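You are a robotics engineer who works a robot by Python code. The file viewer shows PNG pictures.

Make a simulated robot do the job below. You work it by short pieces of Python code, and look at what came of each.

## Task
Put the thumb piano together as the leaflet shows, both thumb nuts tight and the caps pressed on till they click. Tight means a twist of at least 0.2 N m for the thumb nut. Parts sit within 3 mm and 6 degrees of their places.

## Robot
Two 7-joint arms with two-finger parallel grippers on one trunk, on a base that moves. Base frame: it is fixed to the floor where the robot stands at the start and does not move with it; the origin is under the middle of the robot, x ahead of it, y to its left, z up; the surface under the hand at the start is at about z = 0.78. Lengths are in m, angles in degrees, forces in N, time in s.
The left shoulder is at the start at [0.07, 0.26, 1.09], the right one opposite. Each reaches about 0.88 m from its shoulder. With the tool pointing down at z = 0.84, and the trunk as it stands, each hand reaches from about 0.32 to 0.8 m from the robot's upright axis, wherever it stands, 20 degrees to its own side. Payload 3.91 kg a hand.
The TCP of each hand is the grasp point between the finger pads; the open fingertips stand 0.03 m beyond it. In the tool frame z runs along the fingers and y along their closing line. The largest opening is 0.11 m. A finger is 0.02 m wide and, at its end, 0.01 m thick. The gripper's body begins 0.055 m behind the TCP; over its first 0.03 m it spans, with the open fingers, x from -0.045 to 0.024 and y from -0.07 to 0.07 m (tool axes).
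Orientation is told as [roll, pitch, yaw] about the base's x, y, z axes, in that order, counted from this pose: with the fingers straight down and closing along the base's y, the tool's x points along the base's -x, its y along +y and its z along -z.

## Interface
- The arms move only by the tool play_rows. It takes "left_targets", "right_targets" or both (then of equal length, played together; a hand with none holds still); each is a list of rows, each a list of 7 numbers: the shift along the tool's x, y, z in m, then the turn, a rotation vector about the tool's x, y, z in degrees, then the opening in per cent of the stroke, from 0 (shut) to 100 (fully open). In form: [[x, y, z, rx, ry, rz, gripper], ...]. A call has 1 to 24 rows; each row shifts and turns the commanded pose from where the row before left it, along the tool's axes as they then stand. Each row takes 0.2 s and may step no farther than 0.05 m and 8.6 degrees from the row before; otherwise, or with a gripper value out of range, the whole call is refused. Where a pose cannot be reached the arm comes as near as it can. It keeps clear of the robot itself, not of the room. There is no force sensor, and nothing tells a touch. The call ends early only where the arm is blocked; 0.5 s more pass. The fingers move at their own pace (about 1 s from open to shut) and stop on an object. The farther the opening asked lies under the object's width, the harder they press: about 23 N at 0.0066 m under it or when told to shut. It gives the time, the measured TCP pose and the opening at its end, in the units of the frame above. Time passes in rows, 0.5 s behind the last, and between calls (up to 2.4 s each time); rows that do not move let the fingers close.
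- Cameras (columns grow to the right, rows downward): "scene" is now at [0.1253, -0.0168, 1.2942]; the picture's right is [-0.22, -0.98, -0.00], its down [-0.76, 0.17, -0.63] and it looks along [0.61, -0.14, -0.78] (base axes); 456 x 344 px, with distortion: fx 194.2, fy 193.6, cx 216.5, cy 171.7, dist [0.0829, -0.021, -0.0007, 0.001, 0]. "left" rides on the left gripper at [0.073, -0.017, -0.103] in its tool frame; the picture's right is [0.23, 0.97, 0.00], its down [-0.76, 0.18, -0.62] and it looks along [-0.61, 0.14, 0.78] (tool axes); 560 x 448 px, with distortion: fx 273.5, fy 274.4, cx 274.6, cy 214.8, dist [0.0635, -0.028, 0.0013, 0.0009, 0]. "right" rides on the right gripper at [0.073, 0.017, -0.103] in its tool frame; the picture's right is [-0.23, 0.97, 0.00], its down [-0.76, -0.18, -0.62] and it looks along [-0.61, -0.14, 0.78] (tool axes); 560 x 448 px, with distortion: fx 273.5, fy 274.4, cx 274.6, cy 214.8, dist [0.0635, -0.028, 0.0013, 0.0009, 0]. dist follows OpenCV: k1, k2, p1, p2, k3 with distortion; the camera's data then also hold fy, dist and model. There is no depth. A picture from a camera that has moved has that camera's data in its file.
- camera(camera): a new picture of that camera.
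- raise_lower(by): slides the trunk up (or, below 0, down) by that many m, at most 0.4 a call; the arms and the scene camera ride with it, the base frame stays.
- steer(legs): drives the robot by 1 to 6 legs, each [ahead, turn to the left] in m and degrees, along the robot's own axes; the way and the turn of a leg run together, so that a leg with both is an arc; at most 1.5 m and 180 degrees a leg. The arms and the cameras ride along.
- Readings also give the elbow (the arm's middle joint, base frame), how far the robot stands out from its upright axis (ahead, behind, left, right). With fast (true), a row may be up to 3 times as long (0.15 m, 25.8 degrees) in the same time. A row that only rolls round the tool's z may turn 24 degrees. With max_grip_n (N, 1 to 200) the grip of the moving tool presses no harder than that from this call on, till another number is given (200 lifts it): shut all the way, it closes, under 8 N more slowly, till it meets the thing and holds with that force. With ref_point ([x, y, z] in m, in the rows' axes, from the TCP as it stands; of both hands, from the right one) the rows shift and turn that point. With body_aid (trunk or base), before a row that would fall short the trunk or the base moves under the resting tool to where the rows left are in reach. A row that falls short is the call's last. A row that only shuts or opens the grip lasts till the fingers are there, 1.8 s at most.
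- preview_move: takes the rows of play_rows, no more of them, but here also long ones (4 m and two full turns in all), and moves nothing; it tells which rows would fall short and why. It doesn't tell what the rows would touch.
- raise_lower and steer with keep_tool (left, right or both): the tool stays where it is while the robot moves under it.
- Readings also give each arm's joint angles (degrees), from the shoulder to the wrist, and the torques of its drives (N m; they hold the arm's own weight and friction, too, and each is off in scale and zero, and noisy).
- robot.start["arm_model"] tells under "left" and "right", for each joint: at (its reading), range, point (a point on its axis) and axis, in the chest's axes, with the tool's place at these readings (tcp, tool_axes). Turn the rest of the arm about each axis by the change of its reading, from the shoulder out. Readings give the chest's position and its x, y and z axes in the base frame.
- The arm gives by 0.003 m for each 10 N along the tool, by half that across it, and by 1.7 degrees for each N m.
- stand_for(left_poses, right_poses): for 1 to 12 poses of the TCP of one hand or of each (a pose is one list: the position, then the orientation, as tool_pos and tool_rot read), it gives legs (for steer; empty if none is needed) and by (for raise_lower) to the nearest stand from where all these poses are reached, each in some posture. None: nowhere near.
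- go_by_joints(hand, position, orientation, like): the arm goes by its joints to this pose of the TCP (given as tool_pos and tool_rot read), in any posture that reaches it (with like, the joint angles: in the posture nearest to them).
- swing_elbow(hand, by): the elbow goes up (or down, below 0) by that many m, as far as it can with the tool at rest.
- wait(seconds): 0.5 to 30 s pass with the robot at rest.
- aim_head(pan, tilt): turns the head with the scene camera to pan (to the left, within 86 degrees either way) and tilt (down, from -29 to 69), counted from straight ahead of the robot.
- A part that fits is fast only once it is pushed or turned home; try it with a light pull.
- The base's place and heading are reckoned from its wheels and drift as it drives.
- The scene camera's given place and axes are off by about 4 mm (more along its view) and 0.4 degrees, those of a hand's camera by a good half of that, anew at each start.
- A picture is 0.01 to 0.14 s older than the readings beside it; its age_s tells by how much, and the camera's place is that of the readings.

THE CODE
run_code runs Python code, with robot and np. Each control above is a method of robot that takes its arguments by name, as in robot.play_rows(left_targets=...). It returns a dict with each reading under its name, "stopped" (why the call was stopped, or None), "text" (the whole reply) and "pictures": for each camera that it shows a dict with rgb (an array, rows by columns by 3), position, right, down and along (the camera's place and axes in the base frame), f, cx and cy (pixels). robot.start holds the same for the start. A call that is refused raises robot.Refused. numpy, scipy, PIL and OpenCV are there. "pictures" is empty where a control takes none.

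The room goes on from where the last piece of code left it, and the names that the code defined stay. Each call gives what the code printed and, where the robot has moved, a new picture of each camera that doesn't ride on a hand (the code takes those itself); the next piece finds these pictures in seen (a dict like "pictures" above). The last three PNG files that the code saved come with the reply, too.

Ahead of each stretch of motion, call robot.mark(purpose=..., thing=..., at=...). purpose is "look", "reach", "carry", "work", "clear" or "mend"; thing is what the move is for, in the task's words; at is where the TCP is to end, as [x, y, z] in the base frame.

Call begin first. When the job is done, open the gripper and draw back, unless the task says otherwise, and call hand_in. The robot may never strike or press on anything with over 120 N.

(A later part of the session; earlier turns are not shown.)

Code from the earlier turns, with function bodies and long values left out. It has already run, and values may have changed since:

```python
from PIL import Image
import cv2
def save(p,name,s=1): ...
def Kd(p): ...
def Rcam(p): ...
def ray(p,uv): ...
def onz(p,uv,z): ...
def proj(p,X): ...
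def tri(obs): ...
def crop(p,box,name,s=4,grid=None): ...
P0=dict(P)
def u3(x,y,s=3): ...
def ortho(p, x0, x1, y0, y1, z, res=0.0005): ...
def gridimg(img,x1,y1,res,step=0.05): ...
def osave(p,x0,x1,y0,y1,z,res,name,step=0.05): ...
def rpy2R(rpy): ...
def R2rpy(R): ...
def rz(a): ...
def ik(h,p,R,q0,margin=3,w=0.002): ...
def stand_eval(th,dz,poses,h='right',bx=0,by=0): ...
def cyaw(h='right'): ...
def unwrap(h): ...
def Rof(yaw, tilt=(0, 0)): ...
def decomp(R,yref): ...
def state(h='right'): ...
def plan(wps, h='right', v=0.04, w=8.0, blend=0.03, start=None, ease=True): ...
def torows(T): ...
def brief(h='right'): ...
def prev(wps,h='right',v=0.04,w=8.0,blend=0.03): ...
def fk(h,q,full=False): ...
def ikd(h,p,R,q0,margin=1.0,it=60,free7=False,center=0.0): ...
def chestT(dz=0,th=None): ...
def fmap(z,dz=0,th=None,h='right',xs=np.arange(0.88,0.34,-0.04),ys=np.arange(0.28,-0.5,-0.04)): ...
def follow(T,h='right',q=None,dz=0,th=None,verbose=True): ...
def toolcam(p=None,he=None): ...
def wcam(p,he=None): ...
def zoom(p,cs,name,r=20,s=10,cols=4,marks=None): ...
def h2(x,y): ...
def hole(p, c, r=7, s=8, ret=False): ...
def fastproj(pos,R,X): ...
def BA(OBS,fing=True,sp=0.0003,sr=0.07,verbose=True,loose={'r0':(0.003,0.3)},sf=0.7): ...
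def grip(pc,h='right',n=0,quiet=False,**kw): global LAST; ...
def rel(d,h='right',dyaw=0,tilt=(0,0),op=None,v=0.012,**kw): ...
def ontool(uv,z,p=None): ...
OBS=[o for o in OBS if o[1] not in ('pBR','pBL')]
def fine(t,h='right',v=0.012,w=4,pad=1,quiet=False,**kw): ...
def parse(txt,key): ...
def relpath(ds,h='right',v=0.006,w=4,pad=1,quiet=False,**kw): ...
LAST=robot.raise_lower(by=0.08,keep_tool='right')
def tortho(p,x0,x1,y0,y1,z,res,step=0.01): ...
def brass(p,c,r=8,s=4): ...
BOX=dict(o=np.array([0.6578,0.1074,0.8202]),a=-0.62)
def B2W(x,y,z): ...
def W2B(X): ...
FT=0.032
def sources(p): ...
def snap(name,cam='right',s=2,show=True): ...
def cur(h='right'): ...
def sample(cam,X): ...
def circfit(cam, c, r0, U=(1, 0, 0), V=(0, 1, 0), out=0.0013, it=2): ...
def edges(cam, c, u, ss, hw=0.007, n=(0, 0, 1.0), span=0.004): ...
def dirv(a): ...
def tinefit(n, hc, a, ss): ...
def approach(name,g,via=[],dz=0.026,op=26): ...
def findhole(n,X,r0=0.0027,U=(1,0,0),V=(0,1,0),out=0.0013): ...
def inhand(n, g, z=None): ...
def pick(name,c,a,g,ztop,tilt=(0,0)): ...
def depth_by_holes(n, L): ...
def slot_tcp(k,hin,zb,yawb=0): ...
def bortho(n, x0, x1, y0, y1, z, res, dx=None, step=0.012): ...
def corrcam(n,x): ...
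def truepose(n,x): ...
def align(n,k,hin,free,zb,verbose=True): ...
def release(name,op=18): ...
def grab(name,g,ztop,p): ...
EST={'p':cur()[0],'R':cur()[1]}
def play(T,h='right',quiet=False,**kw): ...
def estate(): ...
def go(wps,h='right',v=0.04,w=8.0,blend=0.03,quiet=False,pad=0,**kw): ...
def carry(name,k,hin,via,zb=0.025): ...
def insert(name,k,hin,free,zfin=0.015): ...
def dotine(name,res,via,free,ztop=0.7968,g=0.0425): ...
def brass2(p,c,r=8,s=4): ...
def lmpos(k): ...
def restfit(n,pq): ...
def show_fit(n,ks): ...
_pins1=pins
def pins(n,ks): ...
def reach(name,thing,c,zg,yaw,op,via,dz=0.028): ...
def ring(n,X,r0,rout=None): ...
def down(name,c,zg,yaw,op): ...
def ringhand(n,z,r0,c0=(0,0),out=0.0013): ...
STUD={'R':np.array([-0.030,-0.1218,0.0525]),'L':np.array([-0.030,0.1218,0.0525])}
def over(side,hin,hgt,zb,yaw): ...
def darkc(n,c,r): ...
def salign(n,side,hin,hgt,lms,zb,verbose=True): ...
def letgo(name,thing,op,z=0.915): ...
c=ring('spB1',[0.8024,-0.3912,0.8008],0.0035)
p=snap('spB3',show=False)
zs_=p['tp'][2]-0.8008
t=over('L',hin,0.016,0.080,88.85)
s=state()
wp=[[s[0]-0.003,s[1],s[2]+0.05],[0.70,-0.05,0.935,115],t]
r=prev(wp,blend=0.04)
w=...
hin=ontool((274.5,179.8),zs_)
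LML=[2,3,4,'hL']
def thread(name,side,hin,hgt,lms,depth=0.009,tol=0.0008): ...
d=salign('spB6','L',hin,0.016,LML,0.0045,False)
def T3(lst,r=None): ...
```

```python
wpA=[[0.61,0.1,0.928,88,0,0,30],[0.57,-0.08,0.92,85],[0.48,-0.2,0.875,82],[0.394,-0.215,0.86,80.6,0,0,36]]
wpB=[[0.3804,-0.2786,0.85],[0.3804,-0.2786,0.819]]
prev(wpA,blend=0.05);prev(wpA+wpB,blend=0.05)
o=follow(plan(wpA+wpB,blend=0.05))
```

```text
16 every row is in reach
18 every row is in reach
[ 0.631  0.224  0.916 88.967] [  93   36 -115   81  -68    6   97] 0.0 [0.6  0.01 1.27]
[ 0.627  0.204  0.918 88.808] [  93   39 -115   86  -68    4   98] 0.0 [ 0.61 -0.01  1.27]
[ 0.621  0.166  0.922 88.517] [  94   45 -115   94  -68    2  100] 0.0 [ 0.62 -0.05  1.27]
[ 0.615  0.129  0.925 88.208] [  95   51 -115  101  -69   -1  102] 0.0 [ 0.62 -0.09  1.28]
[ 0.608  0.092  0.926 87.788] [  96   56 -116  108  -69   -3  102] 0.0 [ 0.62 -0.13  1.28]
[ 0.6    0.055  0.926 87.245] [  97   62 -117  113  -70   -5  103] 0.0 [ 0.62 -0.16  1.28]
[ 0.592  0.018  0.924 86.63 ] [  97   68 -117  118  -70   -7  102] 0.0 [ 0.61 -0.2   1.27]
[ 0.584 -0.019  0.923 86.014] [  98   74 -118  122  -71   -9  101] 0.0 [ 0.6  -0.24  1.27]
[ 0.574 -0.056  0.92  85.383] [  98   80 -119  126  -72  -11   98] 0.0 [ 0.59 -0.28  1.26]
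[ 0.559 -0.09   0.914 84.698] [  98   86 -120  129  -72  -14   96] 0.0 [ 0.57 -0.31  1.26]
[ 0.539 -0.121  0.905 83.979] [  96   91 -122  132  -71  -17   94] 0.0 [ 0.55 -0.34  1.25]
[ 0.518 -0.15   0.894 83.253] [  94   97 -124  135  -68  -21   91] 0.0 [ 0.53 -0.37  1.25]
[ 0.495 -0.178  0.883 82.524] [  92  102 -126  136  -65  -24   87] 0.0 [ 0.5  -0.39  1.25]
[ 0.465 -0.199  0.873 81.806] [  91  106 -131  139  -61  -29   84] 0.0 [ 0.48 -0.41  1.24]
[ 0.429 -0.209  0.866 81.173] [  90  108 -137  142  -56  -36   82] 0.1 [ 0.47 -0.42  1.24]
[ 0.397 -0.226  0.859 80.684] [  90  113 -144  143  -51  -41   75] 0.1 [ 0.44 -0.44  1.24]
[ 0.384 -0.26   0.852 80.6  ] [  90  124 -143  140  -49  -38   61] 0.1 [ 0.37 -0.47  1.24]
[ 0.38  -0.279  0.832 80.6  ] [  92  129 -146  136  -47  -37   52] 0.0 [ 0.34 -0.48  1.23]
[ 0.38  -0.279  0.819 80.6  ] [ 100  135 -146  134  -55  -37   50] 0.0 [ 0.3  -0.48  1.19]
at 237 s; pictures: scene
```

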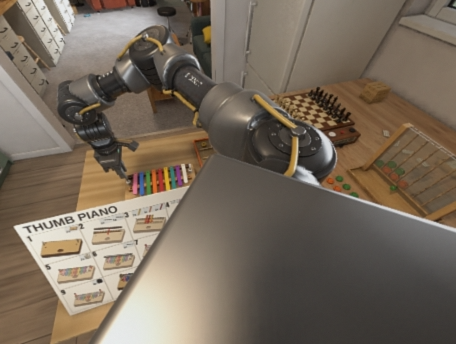

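```python
robot.mark(purpose='reach',thing='pressure bar',at=[0.3804,-0.2786,0.819])
LAST=robot.raise_lower(by=0.03);EST['p']=EST['p']+[0,0,0.03];brief()
wpA=[[0.57,-0.08,0.925,85,0,0,30],[0.48,-0.2,0.875,82],[0.394,-0.215,0.86,80.6,0,0,36]]
r=prev(wpA+wpB,blend=0.05)
if 'every row' in r['text']:
    go(wpA,blend=0.05,pad=1);snap('bar0')
    osave(wcam('bar0'),0.36,0.43,-0.29,-0.13,0.7945,0.00015,'a.png',0.01)
```

```text
t 238.2 pos [0.6315, 0.2251, 0.9456] rot [0.2, 0.6, 89.0] w 0.0209 q [92.9, 35.8, -115.1, 80.7, -67.7, 6.1, 96.8] elb [0.6032, 0.0063, 1.2951] chestz 1.296 tq [19.85, -1.14, 9.84, -0.12, -0.45, 0.39, 0.13]  
18 every row is in reach
t 241.9 pos [0.3924, -0.213, 0.8623] rot [-0.4, 0.4, 80.7] w 0.0399 q [54.0, 93.9, -133.4, 139.5, -15.8, -46.5, 68.4] elb [0.5274, -0.3681, 1.2828] chestz 1.2984 tq [1.06, 7.72, 2.43, 6.04, -0.4, 0.38, 0.12]
at 242 s; pictures: scene, bar0.png, a.png
```

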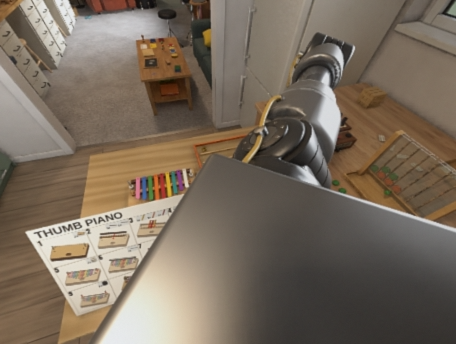

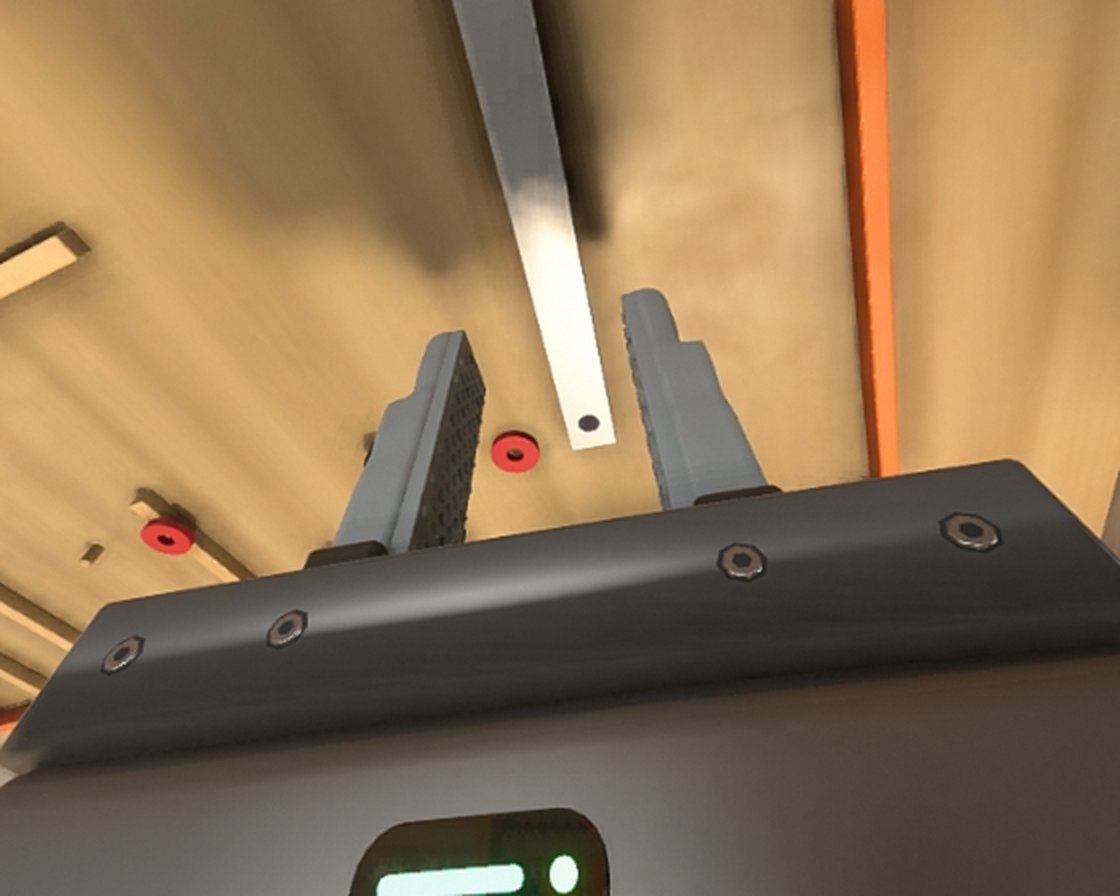

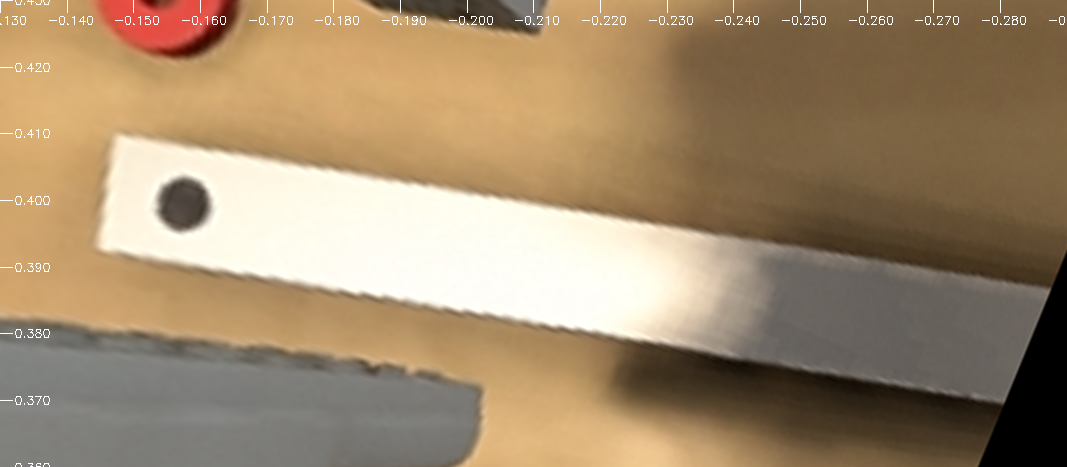

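```python
zs=[]
for n,x_,y_,r_ in [('bar0',589,423,8),('M',95,570,6),('spA4',261,519,4),('spA5',241,548,4),('spA7',243,547,4)]:
    c=darkc(n,h2(x_,y_),r_);OBS.append((n,'barL',c));zs.append((n,*c))
for n,x_,y_,r_ in [('bar0',515,453,7),('M',43,521,5),('spA4',307,493,4),('spA5',292,521,4),('spA7',293,519,4)]:
    c=darkc(n,h2(x_,y_),r_);OBS.append((n,'wash2',c));zs.append((n,*c))
for n,x_,y_,r_ in [('bar0',167,538,5),('spA4',558,478,4),('spA5',558,506,4),('spA7',560,504,4),('white7',1088,159,9)]:
    c=darkc(n,h2(x_,y_),r_);OBS.append((n,'wash1',c));zs.append((n,*c))
for n,x_,y_,r_ in [('spA4',957,322,7),('spA5',988,347,7),('spA7',993,344,7)]:
    c=darkc(n,h2(x_,y_),r_);OBS.append((n,'nut2',c));zs.append((n,*c))
zoom('bar0',zs,'a.png',r=10,s=10,cols=5)
OBS2=[o for o in OBS if o[1] not in ('pBR','pBL','pFL','pFR','stL','stR','rhR','rhL') or o[0] in ('A','B','I','L','r1b')]
he2,PT2,DD2=BA(OBS2,sp=0.0005,sr=0.07,verbose=False)
for k in ['barL','wash2','wash1','nut2']: print(k,PT2[k])
print({k:v.round(2) for k,v in DD2.items() if k in ('bar0','M','spA4')})
c=onz(wcam('bar0'),darkc('bar0',h2(589,423),8),0.7948);print(c)
E=edges(wcam('bar0'),c,dirv(260.6),np.arange(-0.006,0.12,0.006),hw=0.009);print((np.c_[E[:,0],(E[:,1]+E[:,2])/2,E[:,1]-E[:,2]].T*1000).round(2))
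```

```text
barL [ 0.3999 -0.1578  0.7942]
wash2 [ 0.435  -0.1499  0.7888]
wash1 [ 0.594  -0.1702  0.7969]
nut2 [ 0.8033 -0.1175  0.7958]
{'M': array([ 0.19, -0.08, -0.2 , -0.02, -0.02, -0.02]), 'bar0': array([ 0.44, -0.31, -0.13, -0.01, -0.01, -0.01]), 'spA4': array([-0.12,  0.22, -0.11,  0.02,  0.  , -0.03])}
[ 0.3993 -0.1578  0.7948]
[[ -6.     0.     6.    12.    18.    24.    30.    36.    42.    48.    54.    60.    66.    72.    78.    84.    90.    96.   102.   108.   114.  ]
 [ -0.02   0.    -0.05   0.     0.05  -0.05  -0.1    0.02  -0.15  -0.02  -0.07  -0.1   -0.1    1.1    1.1   -0.35  -1.15  -1.3   -0.2   -1.17  -0.27]
 [ 17.25  16.9   17.3   17.2   17.2   17.3   17.3   17.15  17.4   17.25  17.25  17.5   17.2   14.8   14.8   17.6   15.9   16.1   18.2   16.15  18.25]]
at 242 s; pictures: a.png
```

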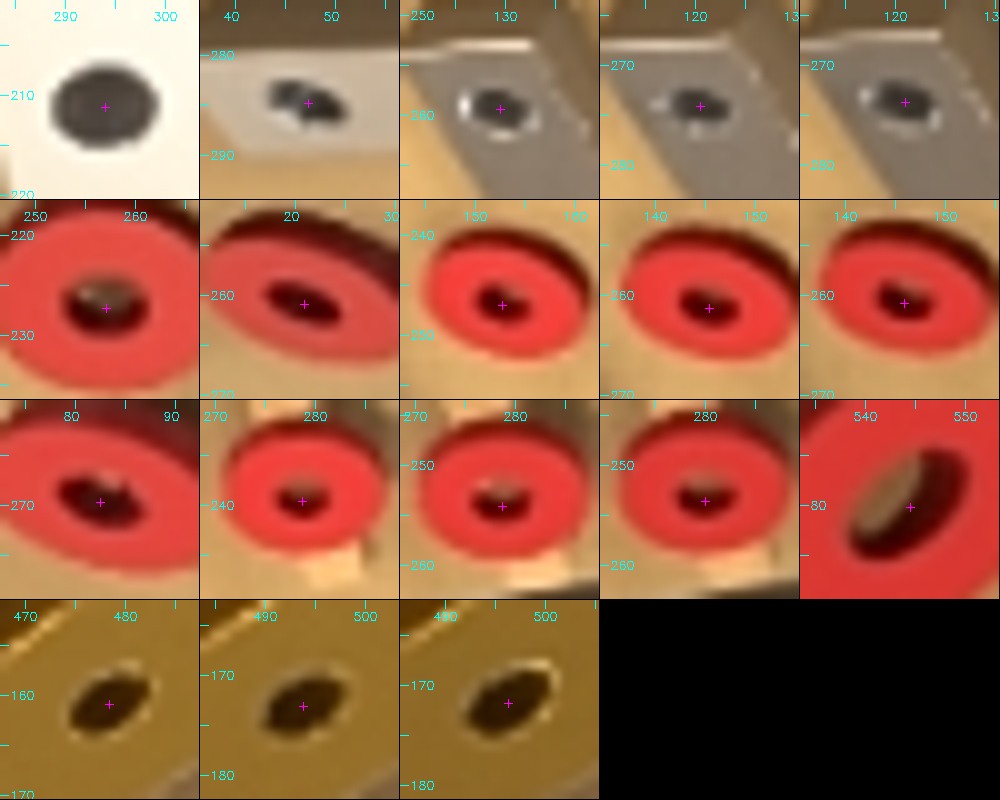

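```python
PT=PT2
go([[0.3797,-0.2781,0.848,80.47,0,0,32],[0.3797,-0.2781,0.8193]],v=0.025,blend=0.015,pad=1)
p=snap('bar2');print(p['tp'],p['tr'],[s_[0] for s_ in sources(p)])
a=ortho(wcam('bar0'),0.30,0.50,-0.30,-0.19,0.7848,0.0003);b=ortho(wcam('bar2'),0.30,0.50,-0.30,-0.19,0.7848,0.0003)
def hp(x):
    g=np.log(x.astype(np.float32).mean(2)+5);return cv2.GaussianBlur(g,(0,0),2)-cv2.GaussianBlur(g,(0,0),12)
Image.fromarray(np.hstack([np.clip(128+hp(x)*3000,0,255).astype(np.uint8) for x in (a,b)])).save('a.png')
```

```text
t 243.4 pos [0.3788, -0.2775, 0.8202] rot [-0.1, 0.0, 80.4] w 0.0357 q [28.0, 90.0, -130.4, 129.1, 16.0, -38.0, 49.9] elb [0.5314, -0.3584, 1.267] chestz 1.2961 tq [-0.02, 13.13, -1.29, 4.97, -0.29, 0.03, 0.21]  
[ 0.3796 -0.2776  0.8199] [-0.0794 -0.0528 80.3907] [array([ 0.3788, -0.2775,  0.8202]), array([ 0.3798, -0.2787,  0.8196]), array([ 0.3805, -0.2769,  0.8198])]
at 243 s; pictures: scene, bar2.png, a.png
```

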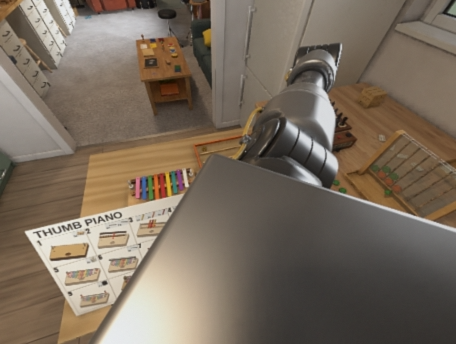

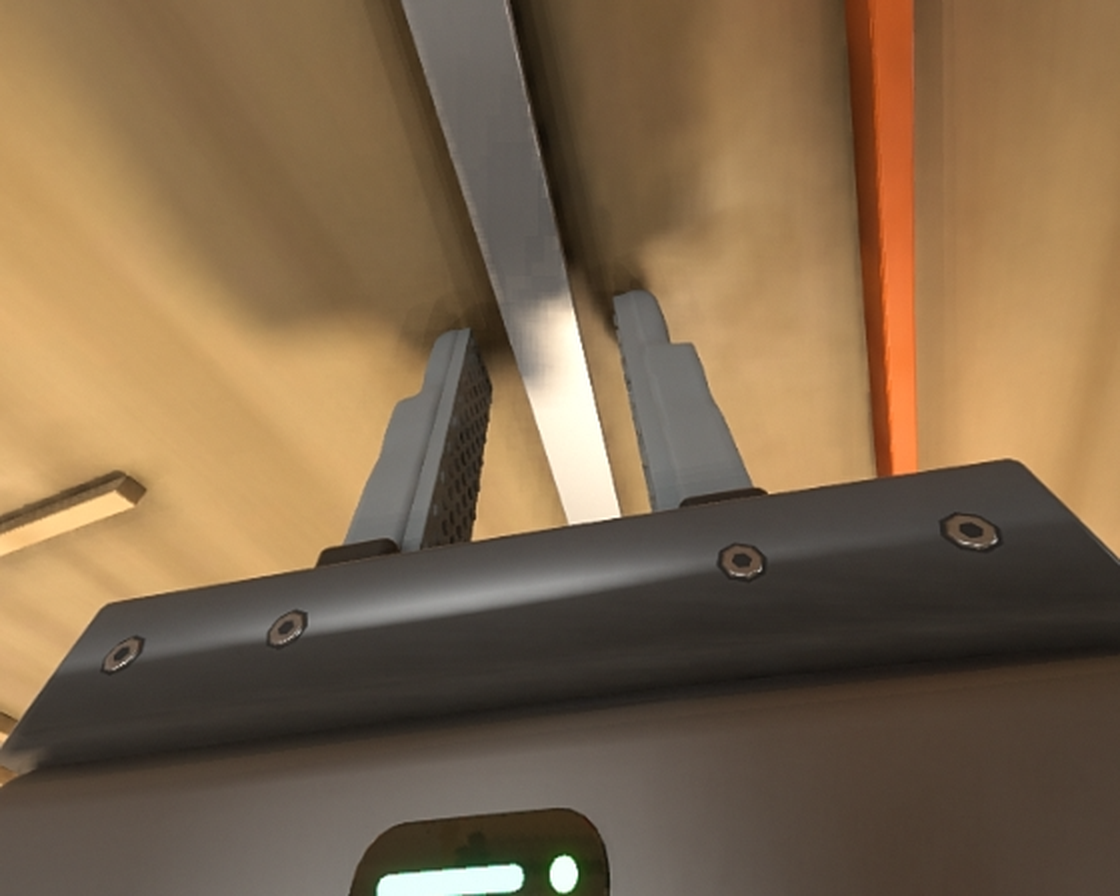

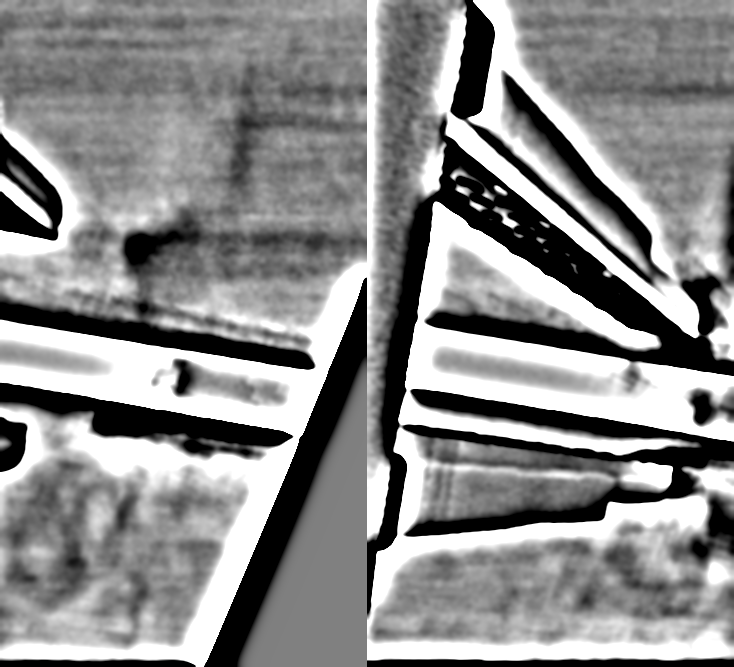

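```python
grip(0);p=snap('bar3',show=False);print(p['tp'],p['tr'])
ims=[gridimg(ortho(wcam(n),0.515,0.56,-0.295,-0.265,0.7925,0.0001),0.56,-0.265,0.0001,0.01) for n in ['M','spA1','bar0','bar2','bar3']]
Image.fromarray(np.hstack(ims)).save('a.png')
for n in ['bar0','bar2','bar3']:
    E=edges(wcam(n),[0.53,-0.2812,0.7925],[1,0,0],np.arange(0.0,0.02,0.004),hw=0.004,span=0.003);print(n,(E[:,1:].T*1000).round(2))
t=toolcam(p);zb_=p['tp'][2]-0.7945
E=edges(t,[0,0,zb_],[-1,0,0],np.r_[np.arange(-0.068,-0.018,0.005),np.arange(0.02,0.06,0.005)],hw=0.009,n=(0,0,-1.));print((E.T*1000).round(2))
Image.fromarray(tortho('bar3',-0.065,0.08,-0.02,0.02,zb_,0.00014)).save('b.png')
```

```text
t 244.2 pos [0.379, -0.2776, 0.8201] rot [-0.1, 0.0, 80.4] w 0.0174 q [28.0, 90.0, -130.4, 129.1, 16.0, -38.0, 49.9] elb [0.5314, -0.3584, 1.267] chestz 1.2961 tq [-0.77, 13.0, -0.94, 5.1, -0.2, 0.2, 0.07]  
[ 0.3798 -0.2776  0.8198] [-0.0766 -0.0541 80.3868]
bar0 [[ 5.7   5.65  5.7   5.7   5.75]
 [-2.15 -2.15 -2.15 -2.1  -2.15]]
bar2 [[ 5.1   5.05  5.    5.    5.  ]
 [-2.4  -2.3  -2.35 -2.3  -2.25]]
bar3 [[ 4.95  5.1   4.85  4.95  4.95]
 [-2.4  -2.35 -2.3  -2.25 -2.25]]
[[-68.   -63.   -58.   -53.   -48.   -43.   -38.   -33.   -28.   -23.    20.    25.    30.    35.    40.    45.    50.    55.  ]
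 [  8.65   8.6    8.     8.6    8.75   8.85   8.75   8.8    8.8    8.75   5.4    5.4     nan    nan    nan    nan    nan    nan]
 [ -9.45  -9.45  -8.1   -8.    -7.9   -7.95  -7.7   -7.75  -7.8   -7.9   -8.85  -8.8   -8.8   -8.85  -8.8   -8.8   -8.7   -8.85]]
at 244 s; pictures: scene, a.png, b.png
```

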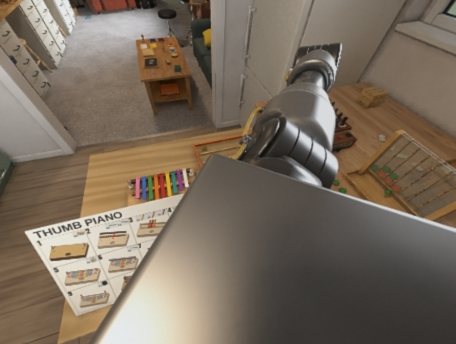

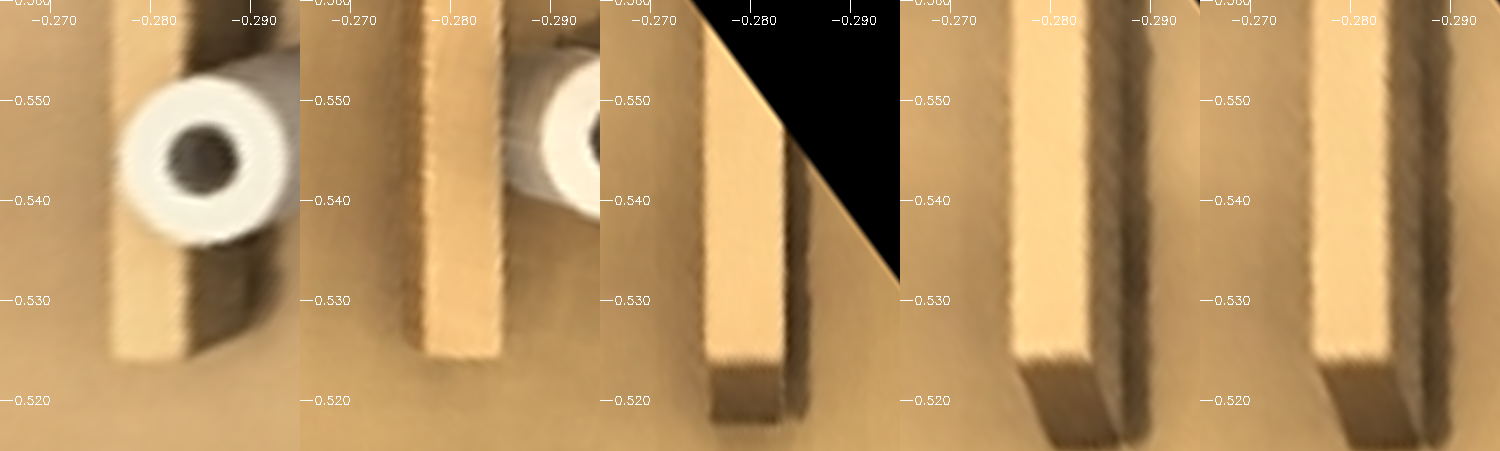

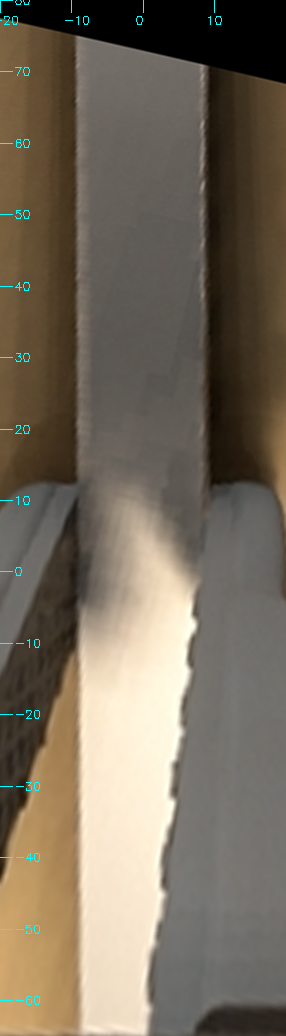

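```python
HB=np.array([[-0.1213,-0.0001,0.0353],[0.1227,-0.0004,0.0353]])
SM=(STUD['L']+STUD['R'])/2;print(STUD)
yawb=90+BOX['a']+0.07
X=B2W(SM[0],SM[1],0.0525+0.009)-Rof(yawb)@HB.mean(0)
robot.mark(purpose='carry',thing='pressure bar',at=list(X-[0,0,0.045]))
s=state();wp=[[s[0]+0.003,s[1],0.862],[0.5,-0.24,0.895,83],[0.60,-0.08,0.935,87],[X[0],X[1]-0.03,0.932,yawb],[*X]]
r=prev(wp,blend=0.04,v=0.035)
if 'every row' in r['text']:
    go(wp,blend=0.04,v=0.035,pad=1);snap('bar4')
    Image.fromarray(np.hstack([tortho(n,-0.065,0.08,-0.02,0.02,zb_,0.00014) for n in ['bar3','bar4']])).save('b.png')
```

```text
{'R': array([-0.0298, -0.1215,  0.0525]), 'L': array([-0.0298,  0.1227,  0.0525])}
17 every row is in reach
t 248.2 pos [0.6294, 0.1072, 0.9146] rot [0.0, -0.2, 88.7] w 0.0173 q [79.4, 55.3, -97.4, 96.9, -74.5, -8.0, 92.5] elb [0.6206, -0.1191, 1.2471] chestz 1.295 tq [15.72, 1.01, 11.34, 2.0, -0.26, 0.22, 0.06]
at 248 s; pictures: scene, bar4.png, b.png
```

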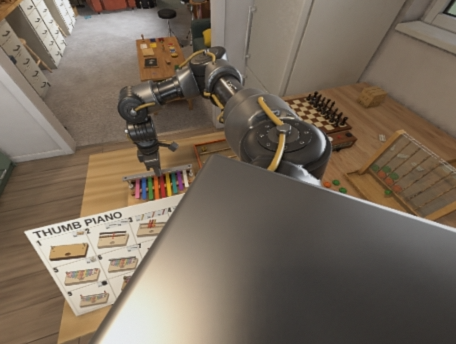

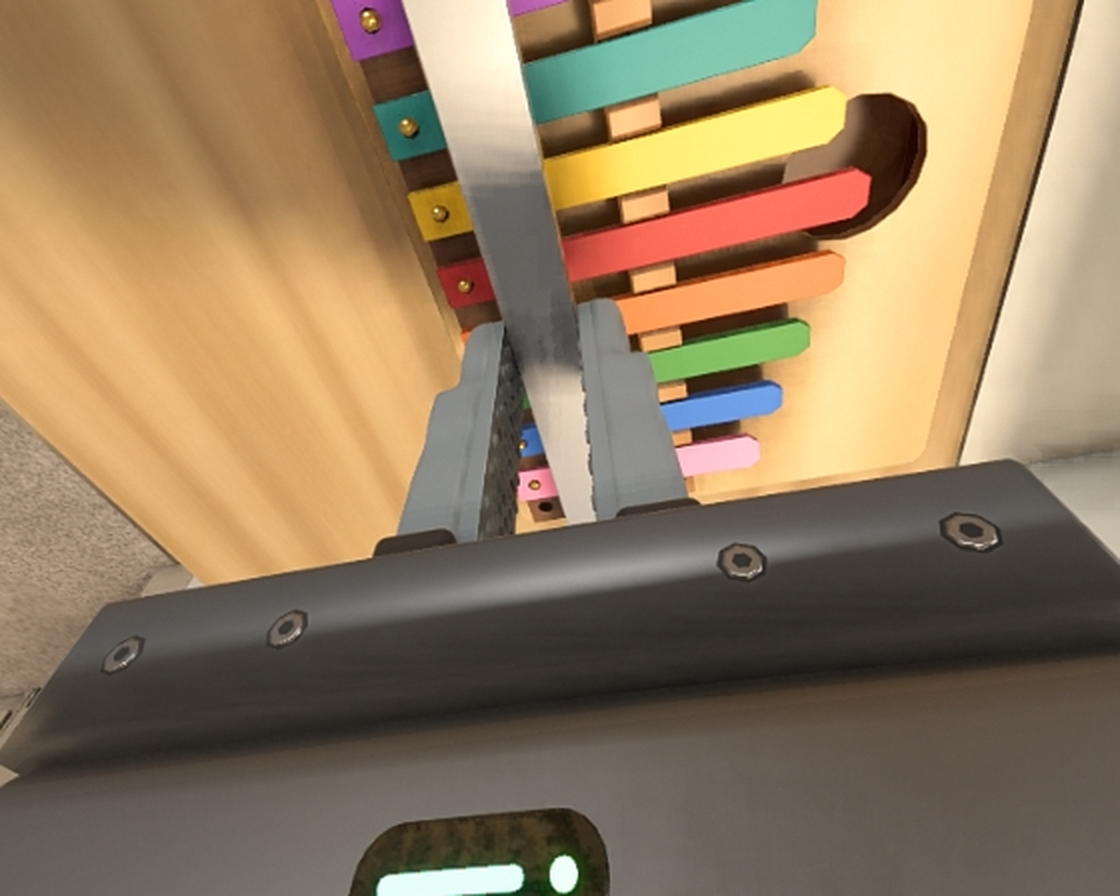

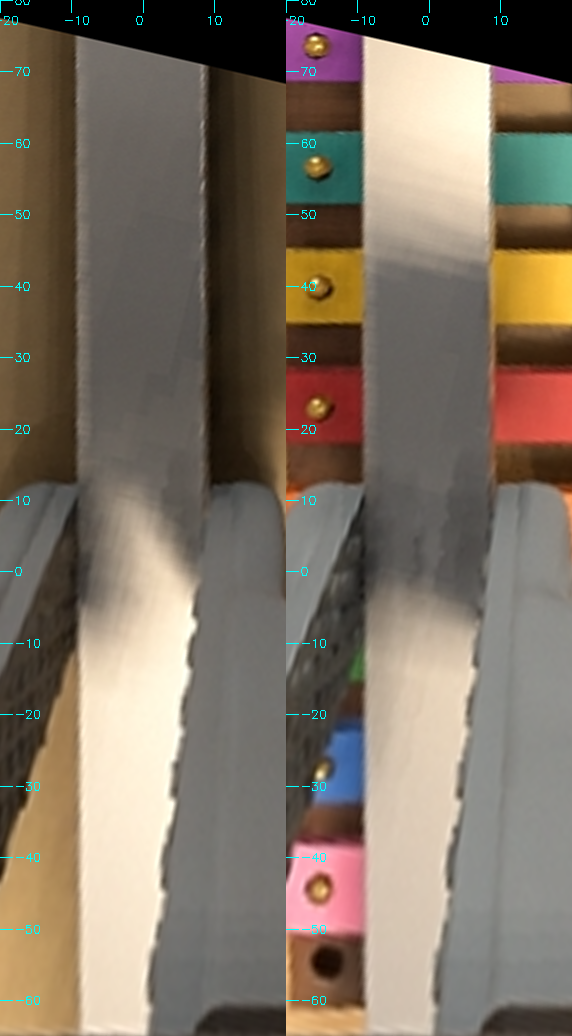

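```python
def balign(n,zb,lms=[-3,-2,0,4,'hL']):
    pq=pins(n,lms);x,e=restfit(n,pq);tp,R=truepose(n,x);hs=np.array([W2B(tp+R@h) for h in HB]);e_=np.array([STUD['L'],STUD['R']])-hs
    d=rz(BOX['a'])@np.r_[e_.mean(0)[:2],zb-hs[:,2].mean()];dy=-np.degrees((e_[0,0]-e_[1,0])/0.244)
    print(n,list(pq),'fit',x.round(2),'rms %.2f'%e,'off',(-e_*1000).round(2).tolist(),'move',(d*1000).round(2),'dyaw %.2f'%dy,'tilt',decomp(R,0)[1].round(2),'tq',LAST['right_joint torques'])
    return d,dy
d,dy=balign('bar4',0.055)
s=state();relpath([[d[0]*0.85,d[1]*0.85,d[2],dy,-s[4],-s[5]]],v=0.004,quiet=True)
snap('bar5',show=False);d,dy=balign('bar5',0.055)
```

```text
bar4 [-3, -2, 0, 'hL'] fit [ 0.35 -0.02  0.03 -0.17] rms 0.23 off [[1.84, 1.36, 7.33], [0.73, 1.5, 6.41]] move [-1.32 -1.41 -4.37] dyaw 0.26 tilt [ 0.21 -0.07] tq [15.72, 1.01, 11.34, 2.0, -0.26, 0.22, 0.06]
bar5 [-3, -2, 0, 'hL'] fit [-0.52 -0.09  0.13 -0.13] rms 0.23 off [[-1.29, -0.9, 3.49], [0.28, -0.75, 4.48]] move [ 0.52  0.81 -1.49] dyaw -0.37 tilt [-0.23  0.05] tq [16.0, 0.92, 10.68, 1.45, -0.22, 0.14, 0.11]
at 249 s; pictures: scene
```

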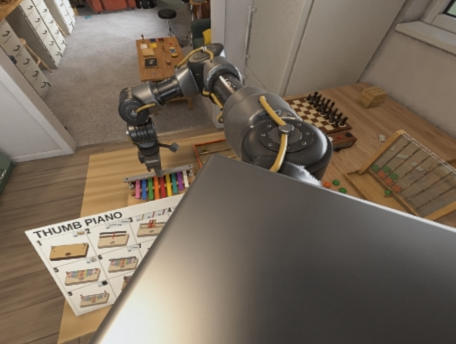

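```python
relpath([[0.00042,0.00065,-0.0022,-0.28,0.14,0]],v=0.003,quiet=True)
snap('bar5b',show=False);d,dy=balign('bar5b',0.0525)
```

```text
bar5b [-3, -2, 0, 'hL'] fit [-0.08  0.43 -0.13 -0.17] rms 0.22 off [[1.12, -0.05, 0.47], [0.23, 0.09, 1.51]] move [-0.67 -0.01 -0.99] dyaw 0.21 tilt [-0.24  0.14] tq [15.67, 0.54, 10.76, 0.36, -0.15, 0.28, 0.12]
at 250 s; pictures: scene
```

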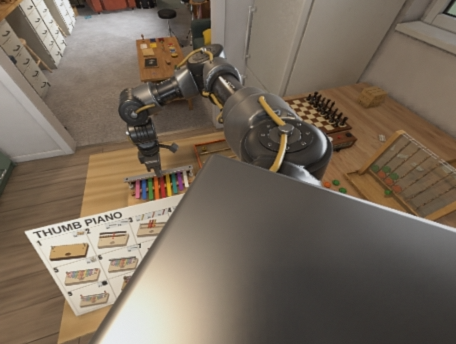

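```python
relpath([[-0.0004,0,-0.001,0.08],[-0.0004,0,-0.009,0.08]],v=0.003,quiet=True)
snap('bar6');d,dy=balign('bar6',0.0175)
Image.fromarray(np.hstack([tortho(n,-0.065,0.08,-0.02,0.02,zb_,0.00014) for n in ['bar4','bar6']])).save('b.png')
```

```text
Traceback (most recent call last):
  File "code72", line 4, in pins
    best=_pins1(n,ks)
  File "code58", line 23, in pins
    for out_ in (0.0022,0.0012): c,r,e,m=circfit(w,c,0.0036,out=out_)
                                         ~~~~~~~^^^^^^^^^^^^^^^^^^^^^
  File "code45", line 32, in circfit
    s=least_squares(lambda x:np.hypot(P_[:,0]-x[0],P_[:,1]-x[1])-x[2],[0,0,r0*1000],loss='cauchy',f_scale=0.15)
  File "code45", line 32, in <lambda>
    s=least_squares(lambda x:np.hypot(P_[:,0]-x[0],P_[:,1]-x[1])-x[2],[0,0,r0*1000],loss='cauchy',f_scale=0.15)
                                      ~~^^^^^
IndexError: too many indices for array: array is 1-dimensional, but 2 were indexed
at 251 s; pictures: scene, bar6.png
```

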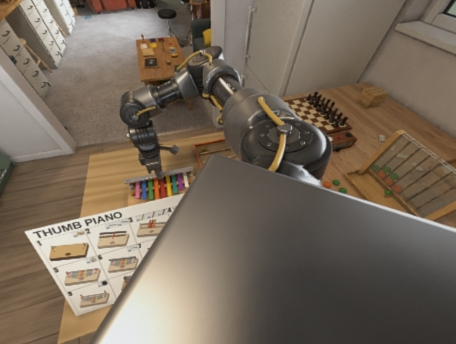

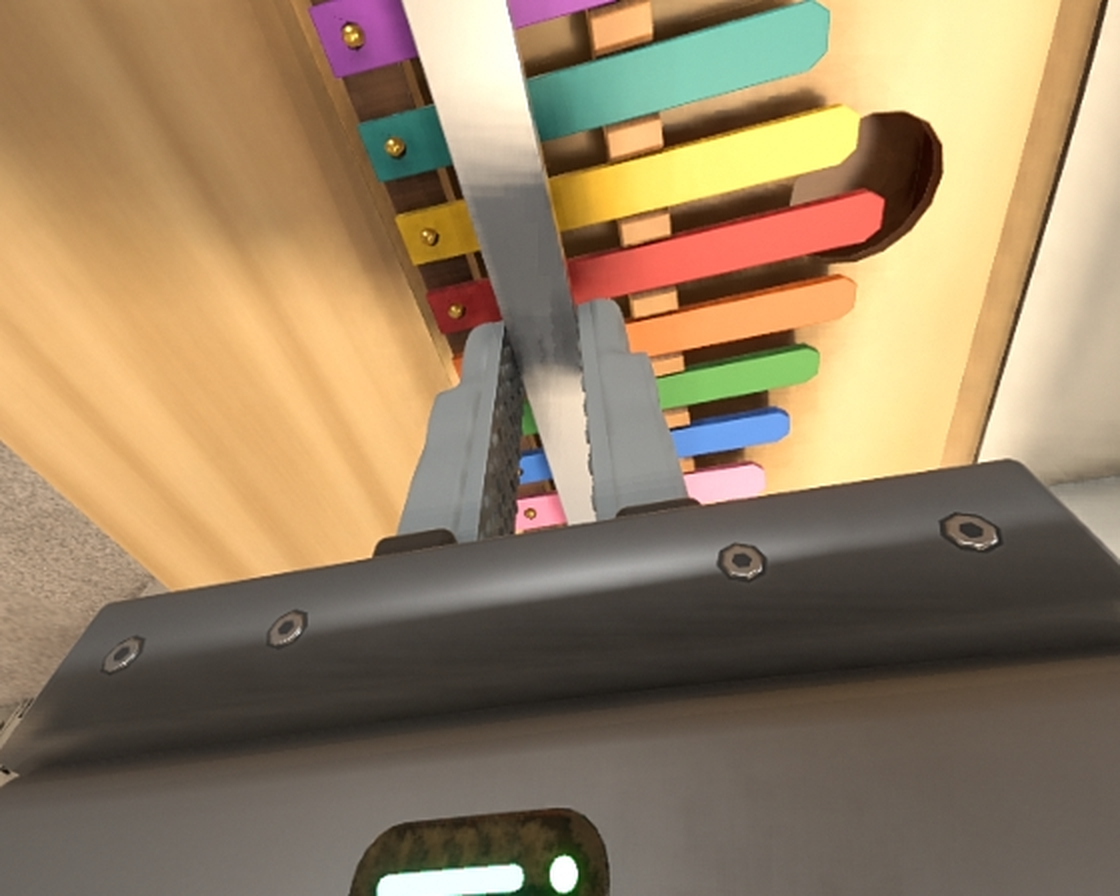

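```python
_pins2=_pins1
def _pins1(n,ks):
    out={}
    for k in ks:
        try: out.update(_pins2(n,[k]))
        except Exception: pass
    return out
d,dy=balign('bar6',0.0175,[-3,-2,0])
Image.fromarray(np.hstack([tortho(n,-0.065,0.08,-0.02,0.02,zb_,0.00014) for n in ['bar4','bar6']])).save('b.png')
```

```text
bar6 [-3, -2, 0] fit [ 0.06  0.08  0.56 -0.11] rms 0.17 off [[-0.52, -0.37, -7.11], [-0.89, -0.23, -6.06]] move [  0.71   0.29 -28.41] dyaw 0.09 tilt [-0.24  0.13] tq [15.92, 0.28, 10.53, 1.44, -0.34, 0.27, 0.2]
at 251 s; pictures: b.png
```

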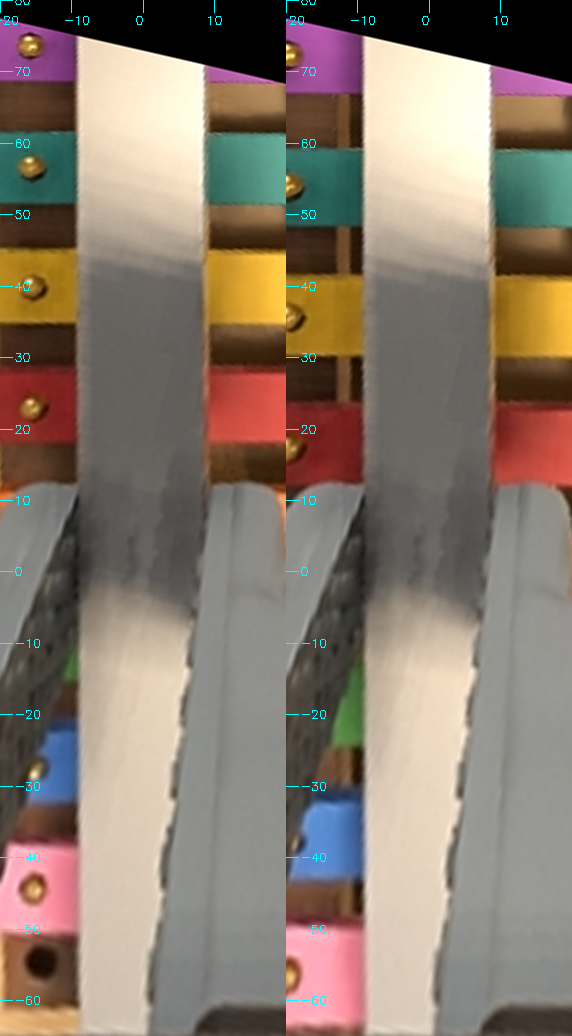

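```python
relpath([[0.0004,0.0002,-0.0288,0.05,0.1,0]],v=0.008,quiet=True)
snap('bar6b',show=False);d,dy=balign('bar6b',0.016,[-3,-2,0])
Image.fromarray(np.hstack([tortho(n,-0.065,0.08,-0.04,0.04,zb_,0.00016) for n in ['bar4','bar6b']])).save('b.png')
```

```text
bar6b [-3, -2, 0] fit [-0.14  0.28  0.57 -0.21] rms 0.15 off [[0.2, 0.18, -35.56], [-0.76, 0.32, -35.17]] move [ 0.27 -0.25 -1.14] dyaw 0.23 tilt [-0.09  0.08] tq [15.7, 0.76, 9.61, 1.24, -0.54, 0.36, 0.21]
at 252 s; pictures: scene, b.png
```

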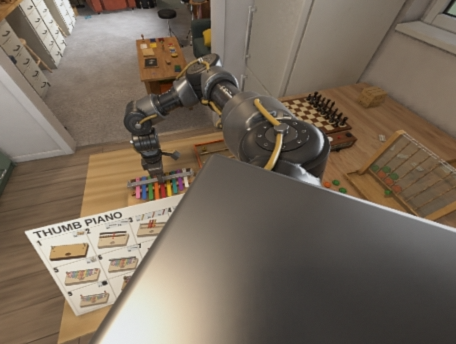

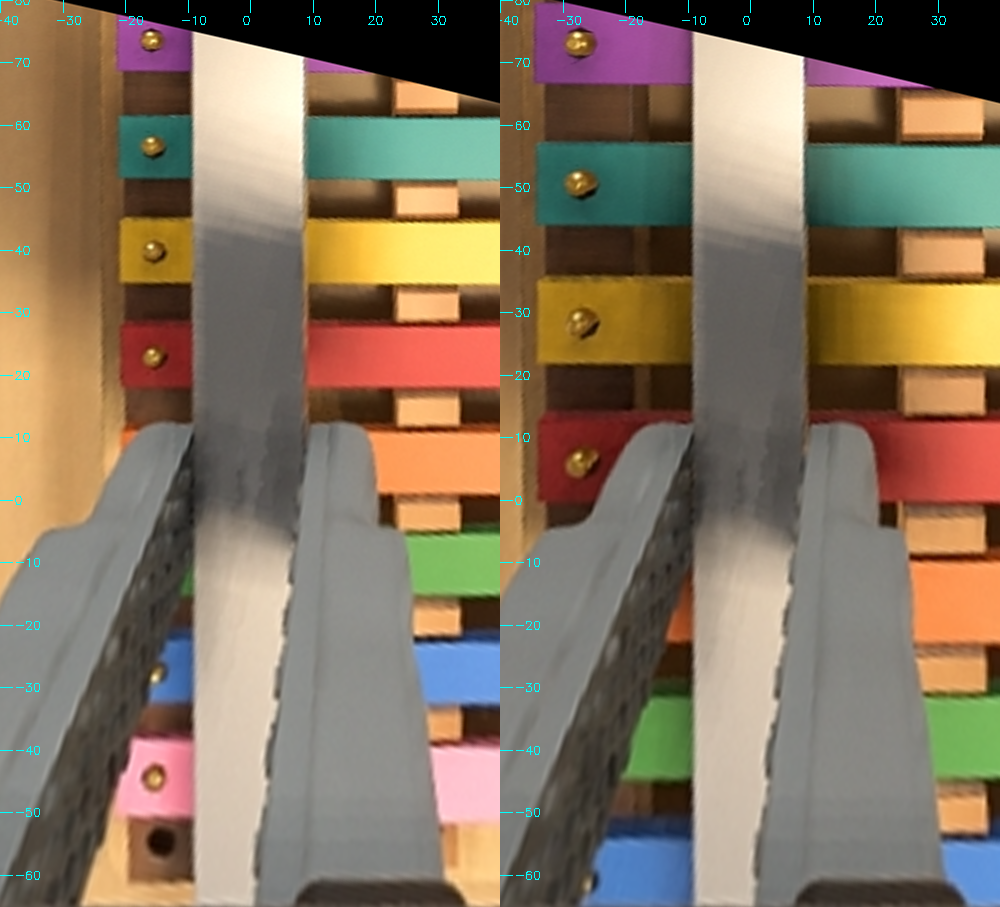

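```python
relpath([[0,0,-0.0005]],pad=0,quiet=True)
letgo('bar','pressure bar',22,z=0.912)
reach('wA','washer',PT['wash1'],0.7969-0.0033+FT,89,31,[[0.62,0.03,0.925,89],[0.605,-0.07,0.92,89]])
c=ring('wA1',[0.594,-0.1702,0.7969],0.0035)
```

```text
9 every row is in reach
t 257.5 pos [0.5934, -0.1702, 0.854] rot [0.0, -0.1, 89.0] w 0.0341 q [66.9, 91.2, -110.0, 112.3, -49.0, -14.5, 66.9] elb [0.548, -0.3402, 1.2746] chestz 1.2918 tq [4.89, 5.08, 8.26, 1.94, -0.32, 0.32, 0.11]  
wA1 hole [ 0.5943 -0.1702  0.7969] r 3.67 e 0.06 n 36
at 257 s; pictures: scene, bar7.png, wA1.png
```

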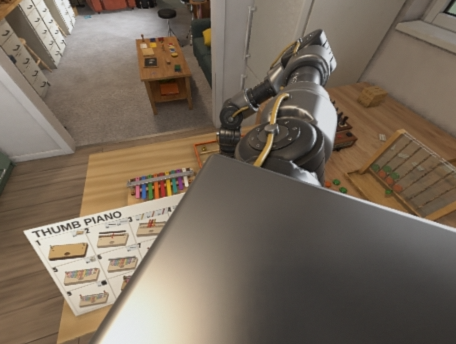

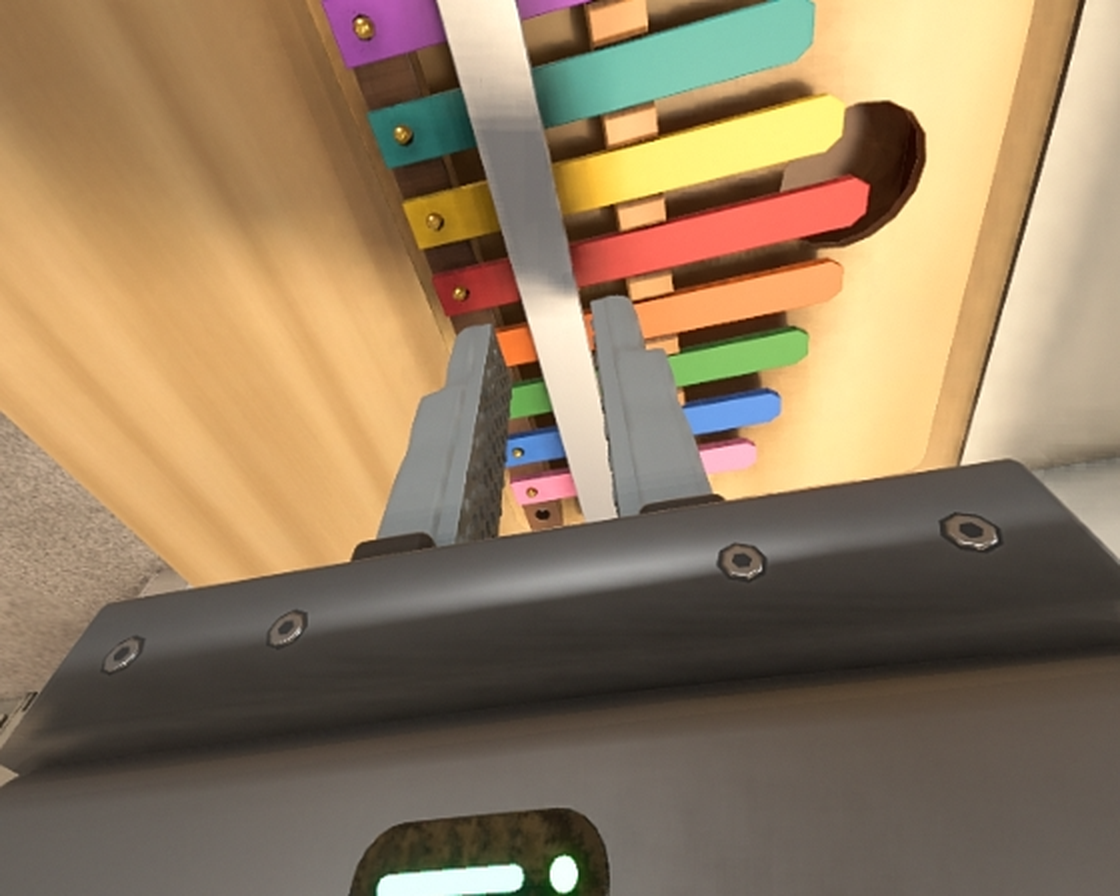

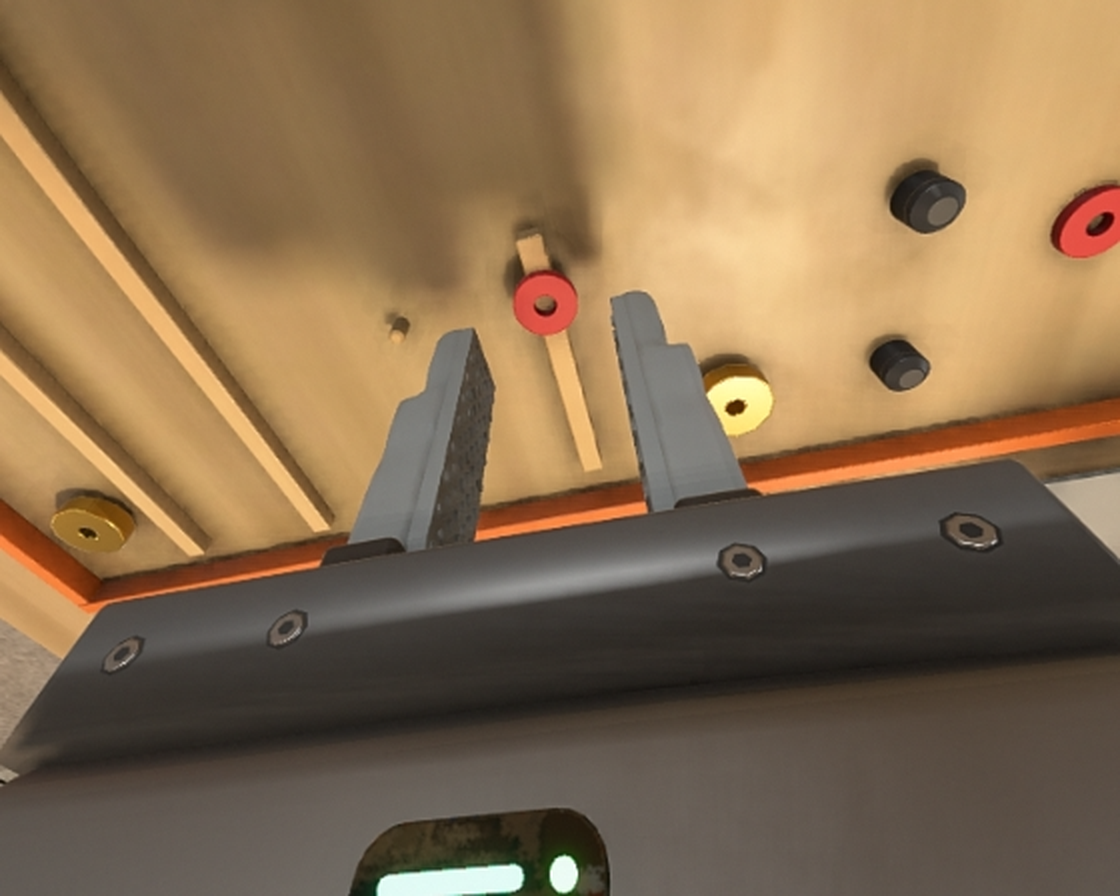

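```python
def studpic(name,side,hin,hgt,lms):
    x=show_fit(name+'4',lms);w=corrcam(name+'4',x);st=proj(w,B2W(*STUD[side]));print(st)
    zoom(name+'4',[(273,135),(273,172)],'a.png',r=25,s=13,marks=[st,proj(toolcam(),hin),proj(toolcam(),hin+[0,0,hgt])])
p=down('wA',c,0.8249,89,28)
grip(0);p=snap('wA3',show=False);zs_=p['tp'][2]-0.7969;hin=ringhand('wA3',zs_,0.0036)
t=over('L',hin,0.004,0.075,88.85)
robot.mark(purpose='carry',thing='washer',at=over('L',hin,0.004,0.027,88.85)[:3])
s=state();wp=[[s[0],s[1],s[2]+0.05],[0.605,-0.08,0.925],[0.62,0.1,0.93],t]
r=prev(wp,blend=0.04)
if 'every row' in r['text'] and 0.017<LAST['right_gripper_width']<0.023:
    go(wp,blend=0.04,pad=1);snap('wA4');hin=ringhand('wA4',zs_,0.0036,hin[:2]);studpic('wA','L',hin,0.004,LML)
```

```text
at grasp [ 0.5954 -0.1692  0.8244] [-0.01 -0.11 88.92] err [ 1.   1.  -0.5] tq [5.03, 7.22, 7.39, 1.79, -0.3, 0.2, 0.21]
t 259.4 pos [0.5957, -0.1707, 0.8223] rot [0.1, -0.1, 89.0] w 0.0193 q [63.3, 87.6, -112.3, 108.0, -42.7, -14.5, 65.6] elb [0.5584, -0.3252, 1.2662] chestz 1.2918 tq [4.79, 7.11, 7.9, 1.81, -0.19, 0.22, 0.11]  
wA3 in hand [ 0.49 -0.22 26.3 ] r 3.39 e 0.06 n 21
13 every row is in reach
t 262.6 pos [0.63, 0.2273, 0.9241] rot [0.1, -0.1, 89.0] w 0.0193 q [85.1, 36.7, -103.7, 77.2, -72.8, -0.2, 92.4] elb [0.603, 0.0051, 1.2596] chestz 1.2961 tq [20.23, -0.1, 10.15, 0.22, -0.1, 0.18, 0.2]  
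wA4 in hand [ 1.65  0.07 26.3 ] r 2.59 e 0.24 n 36
wA4 [3, 4, 'hL'] [ 0.45  0.11 -0.24 -0.12] 0.12
[273.7325 153.0782]
at 263 s; pictures: scene, wA4.png, a.png
```

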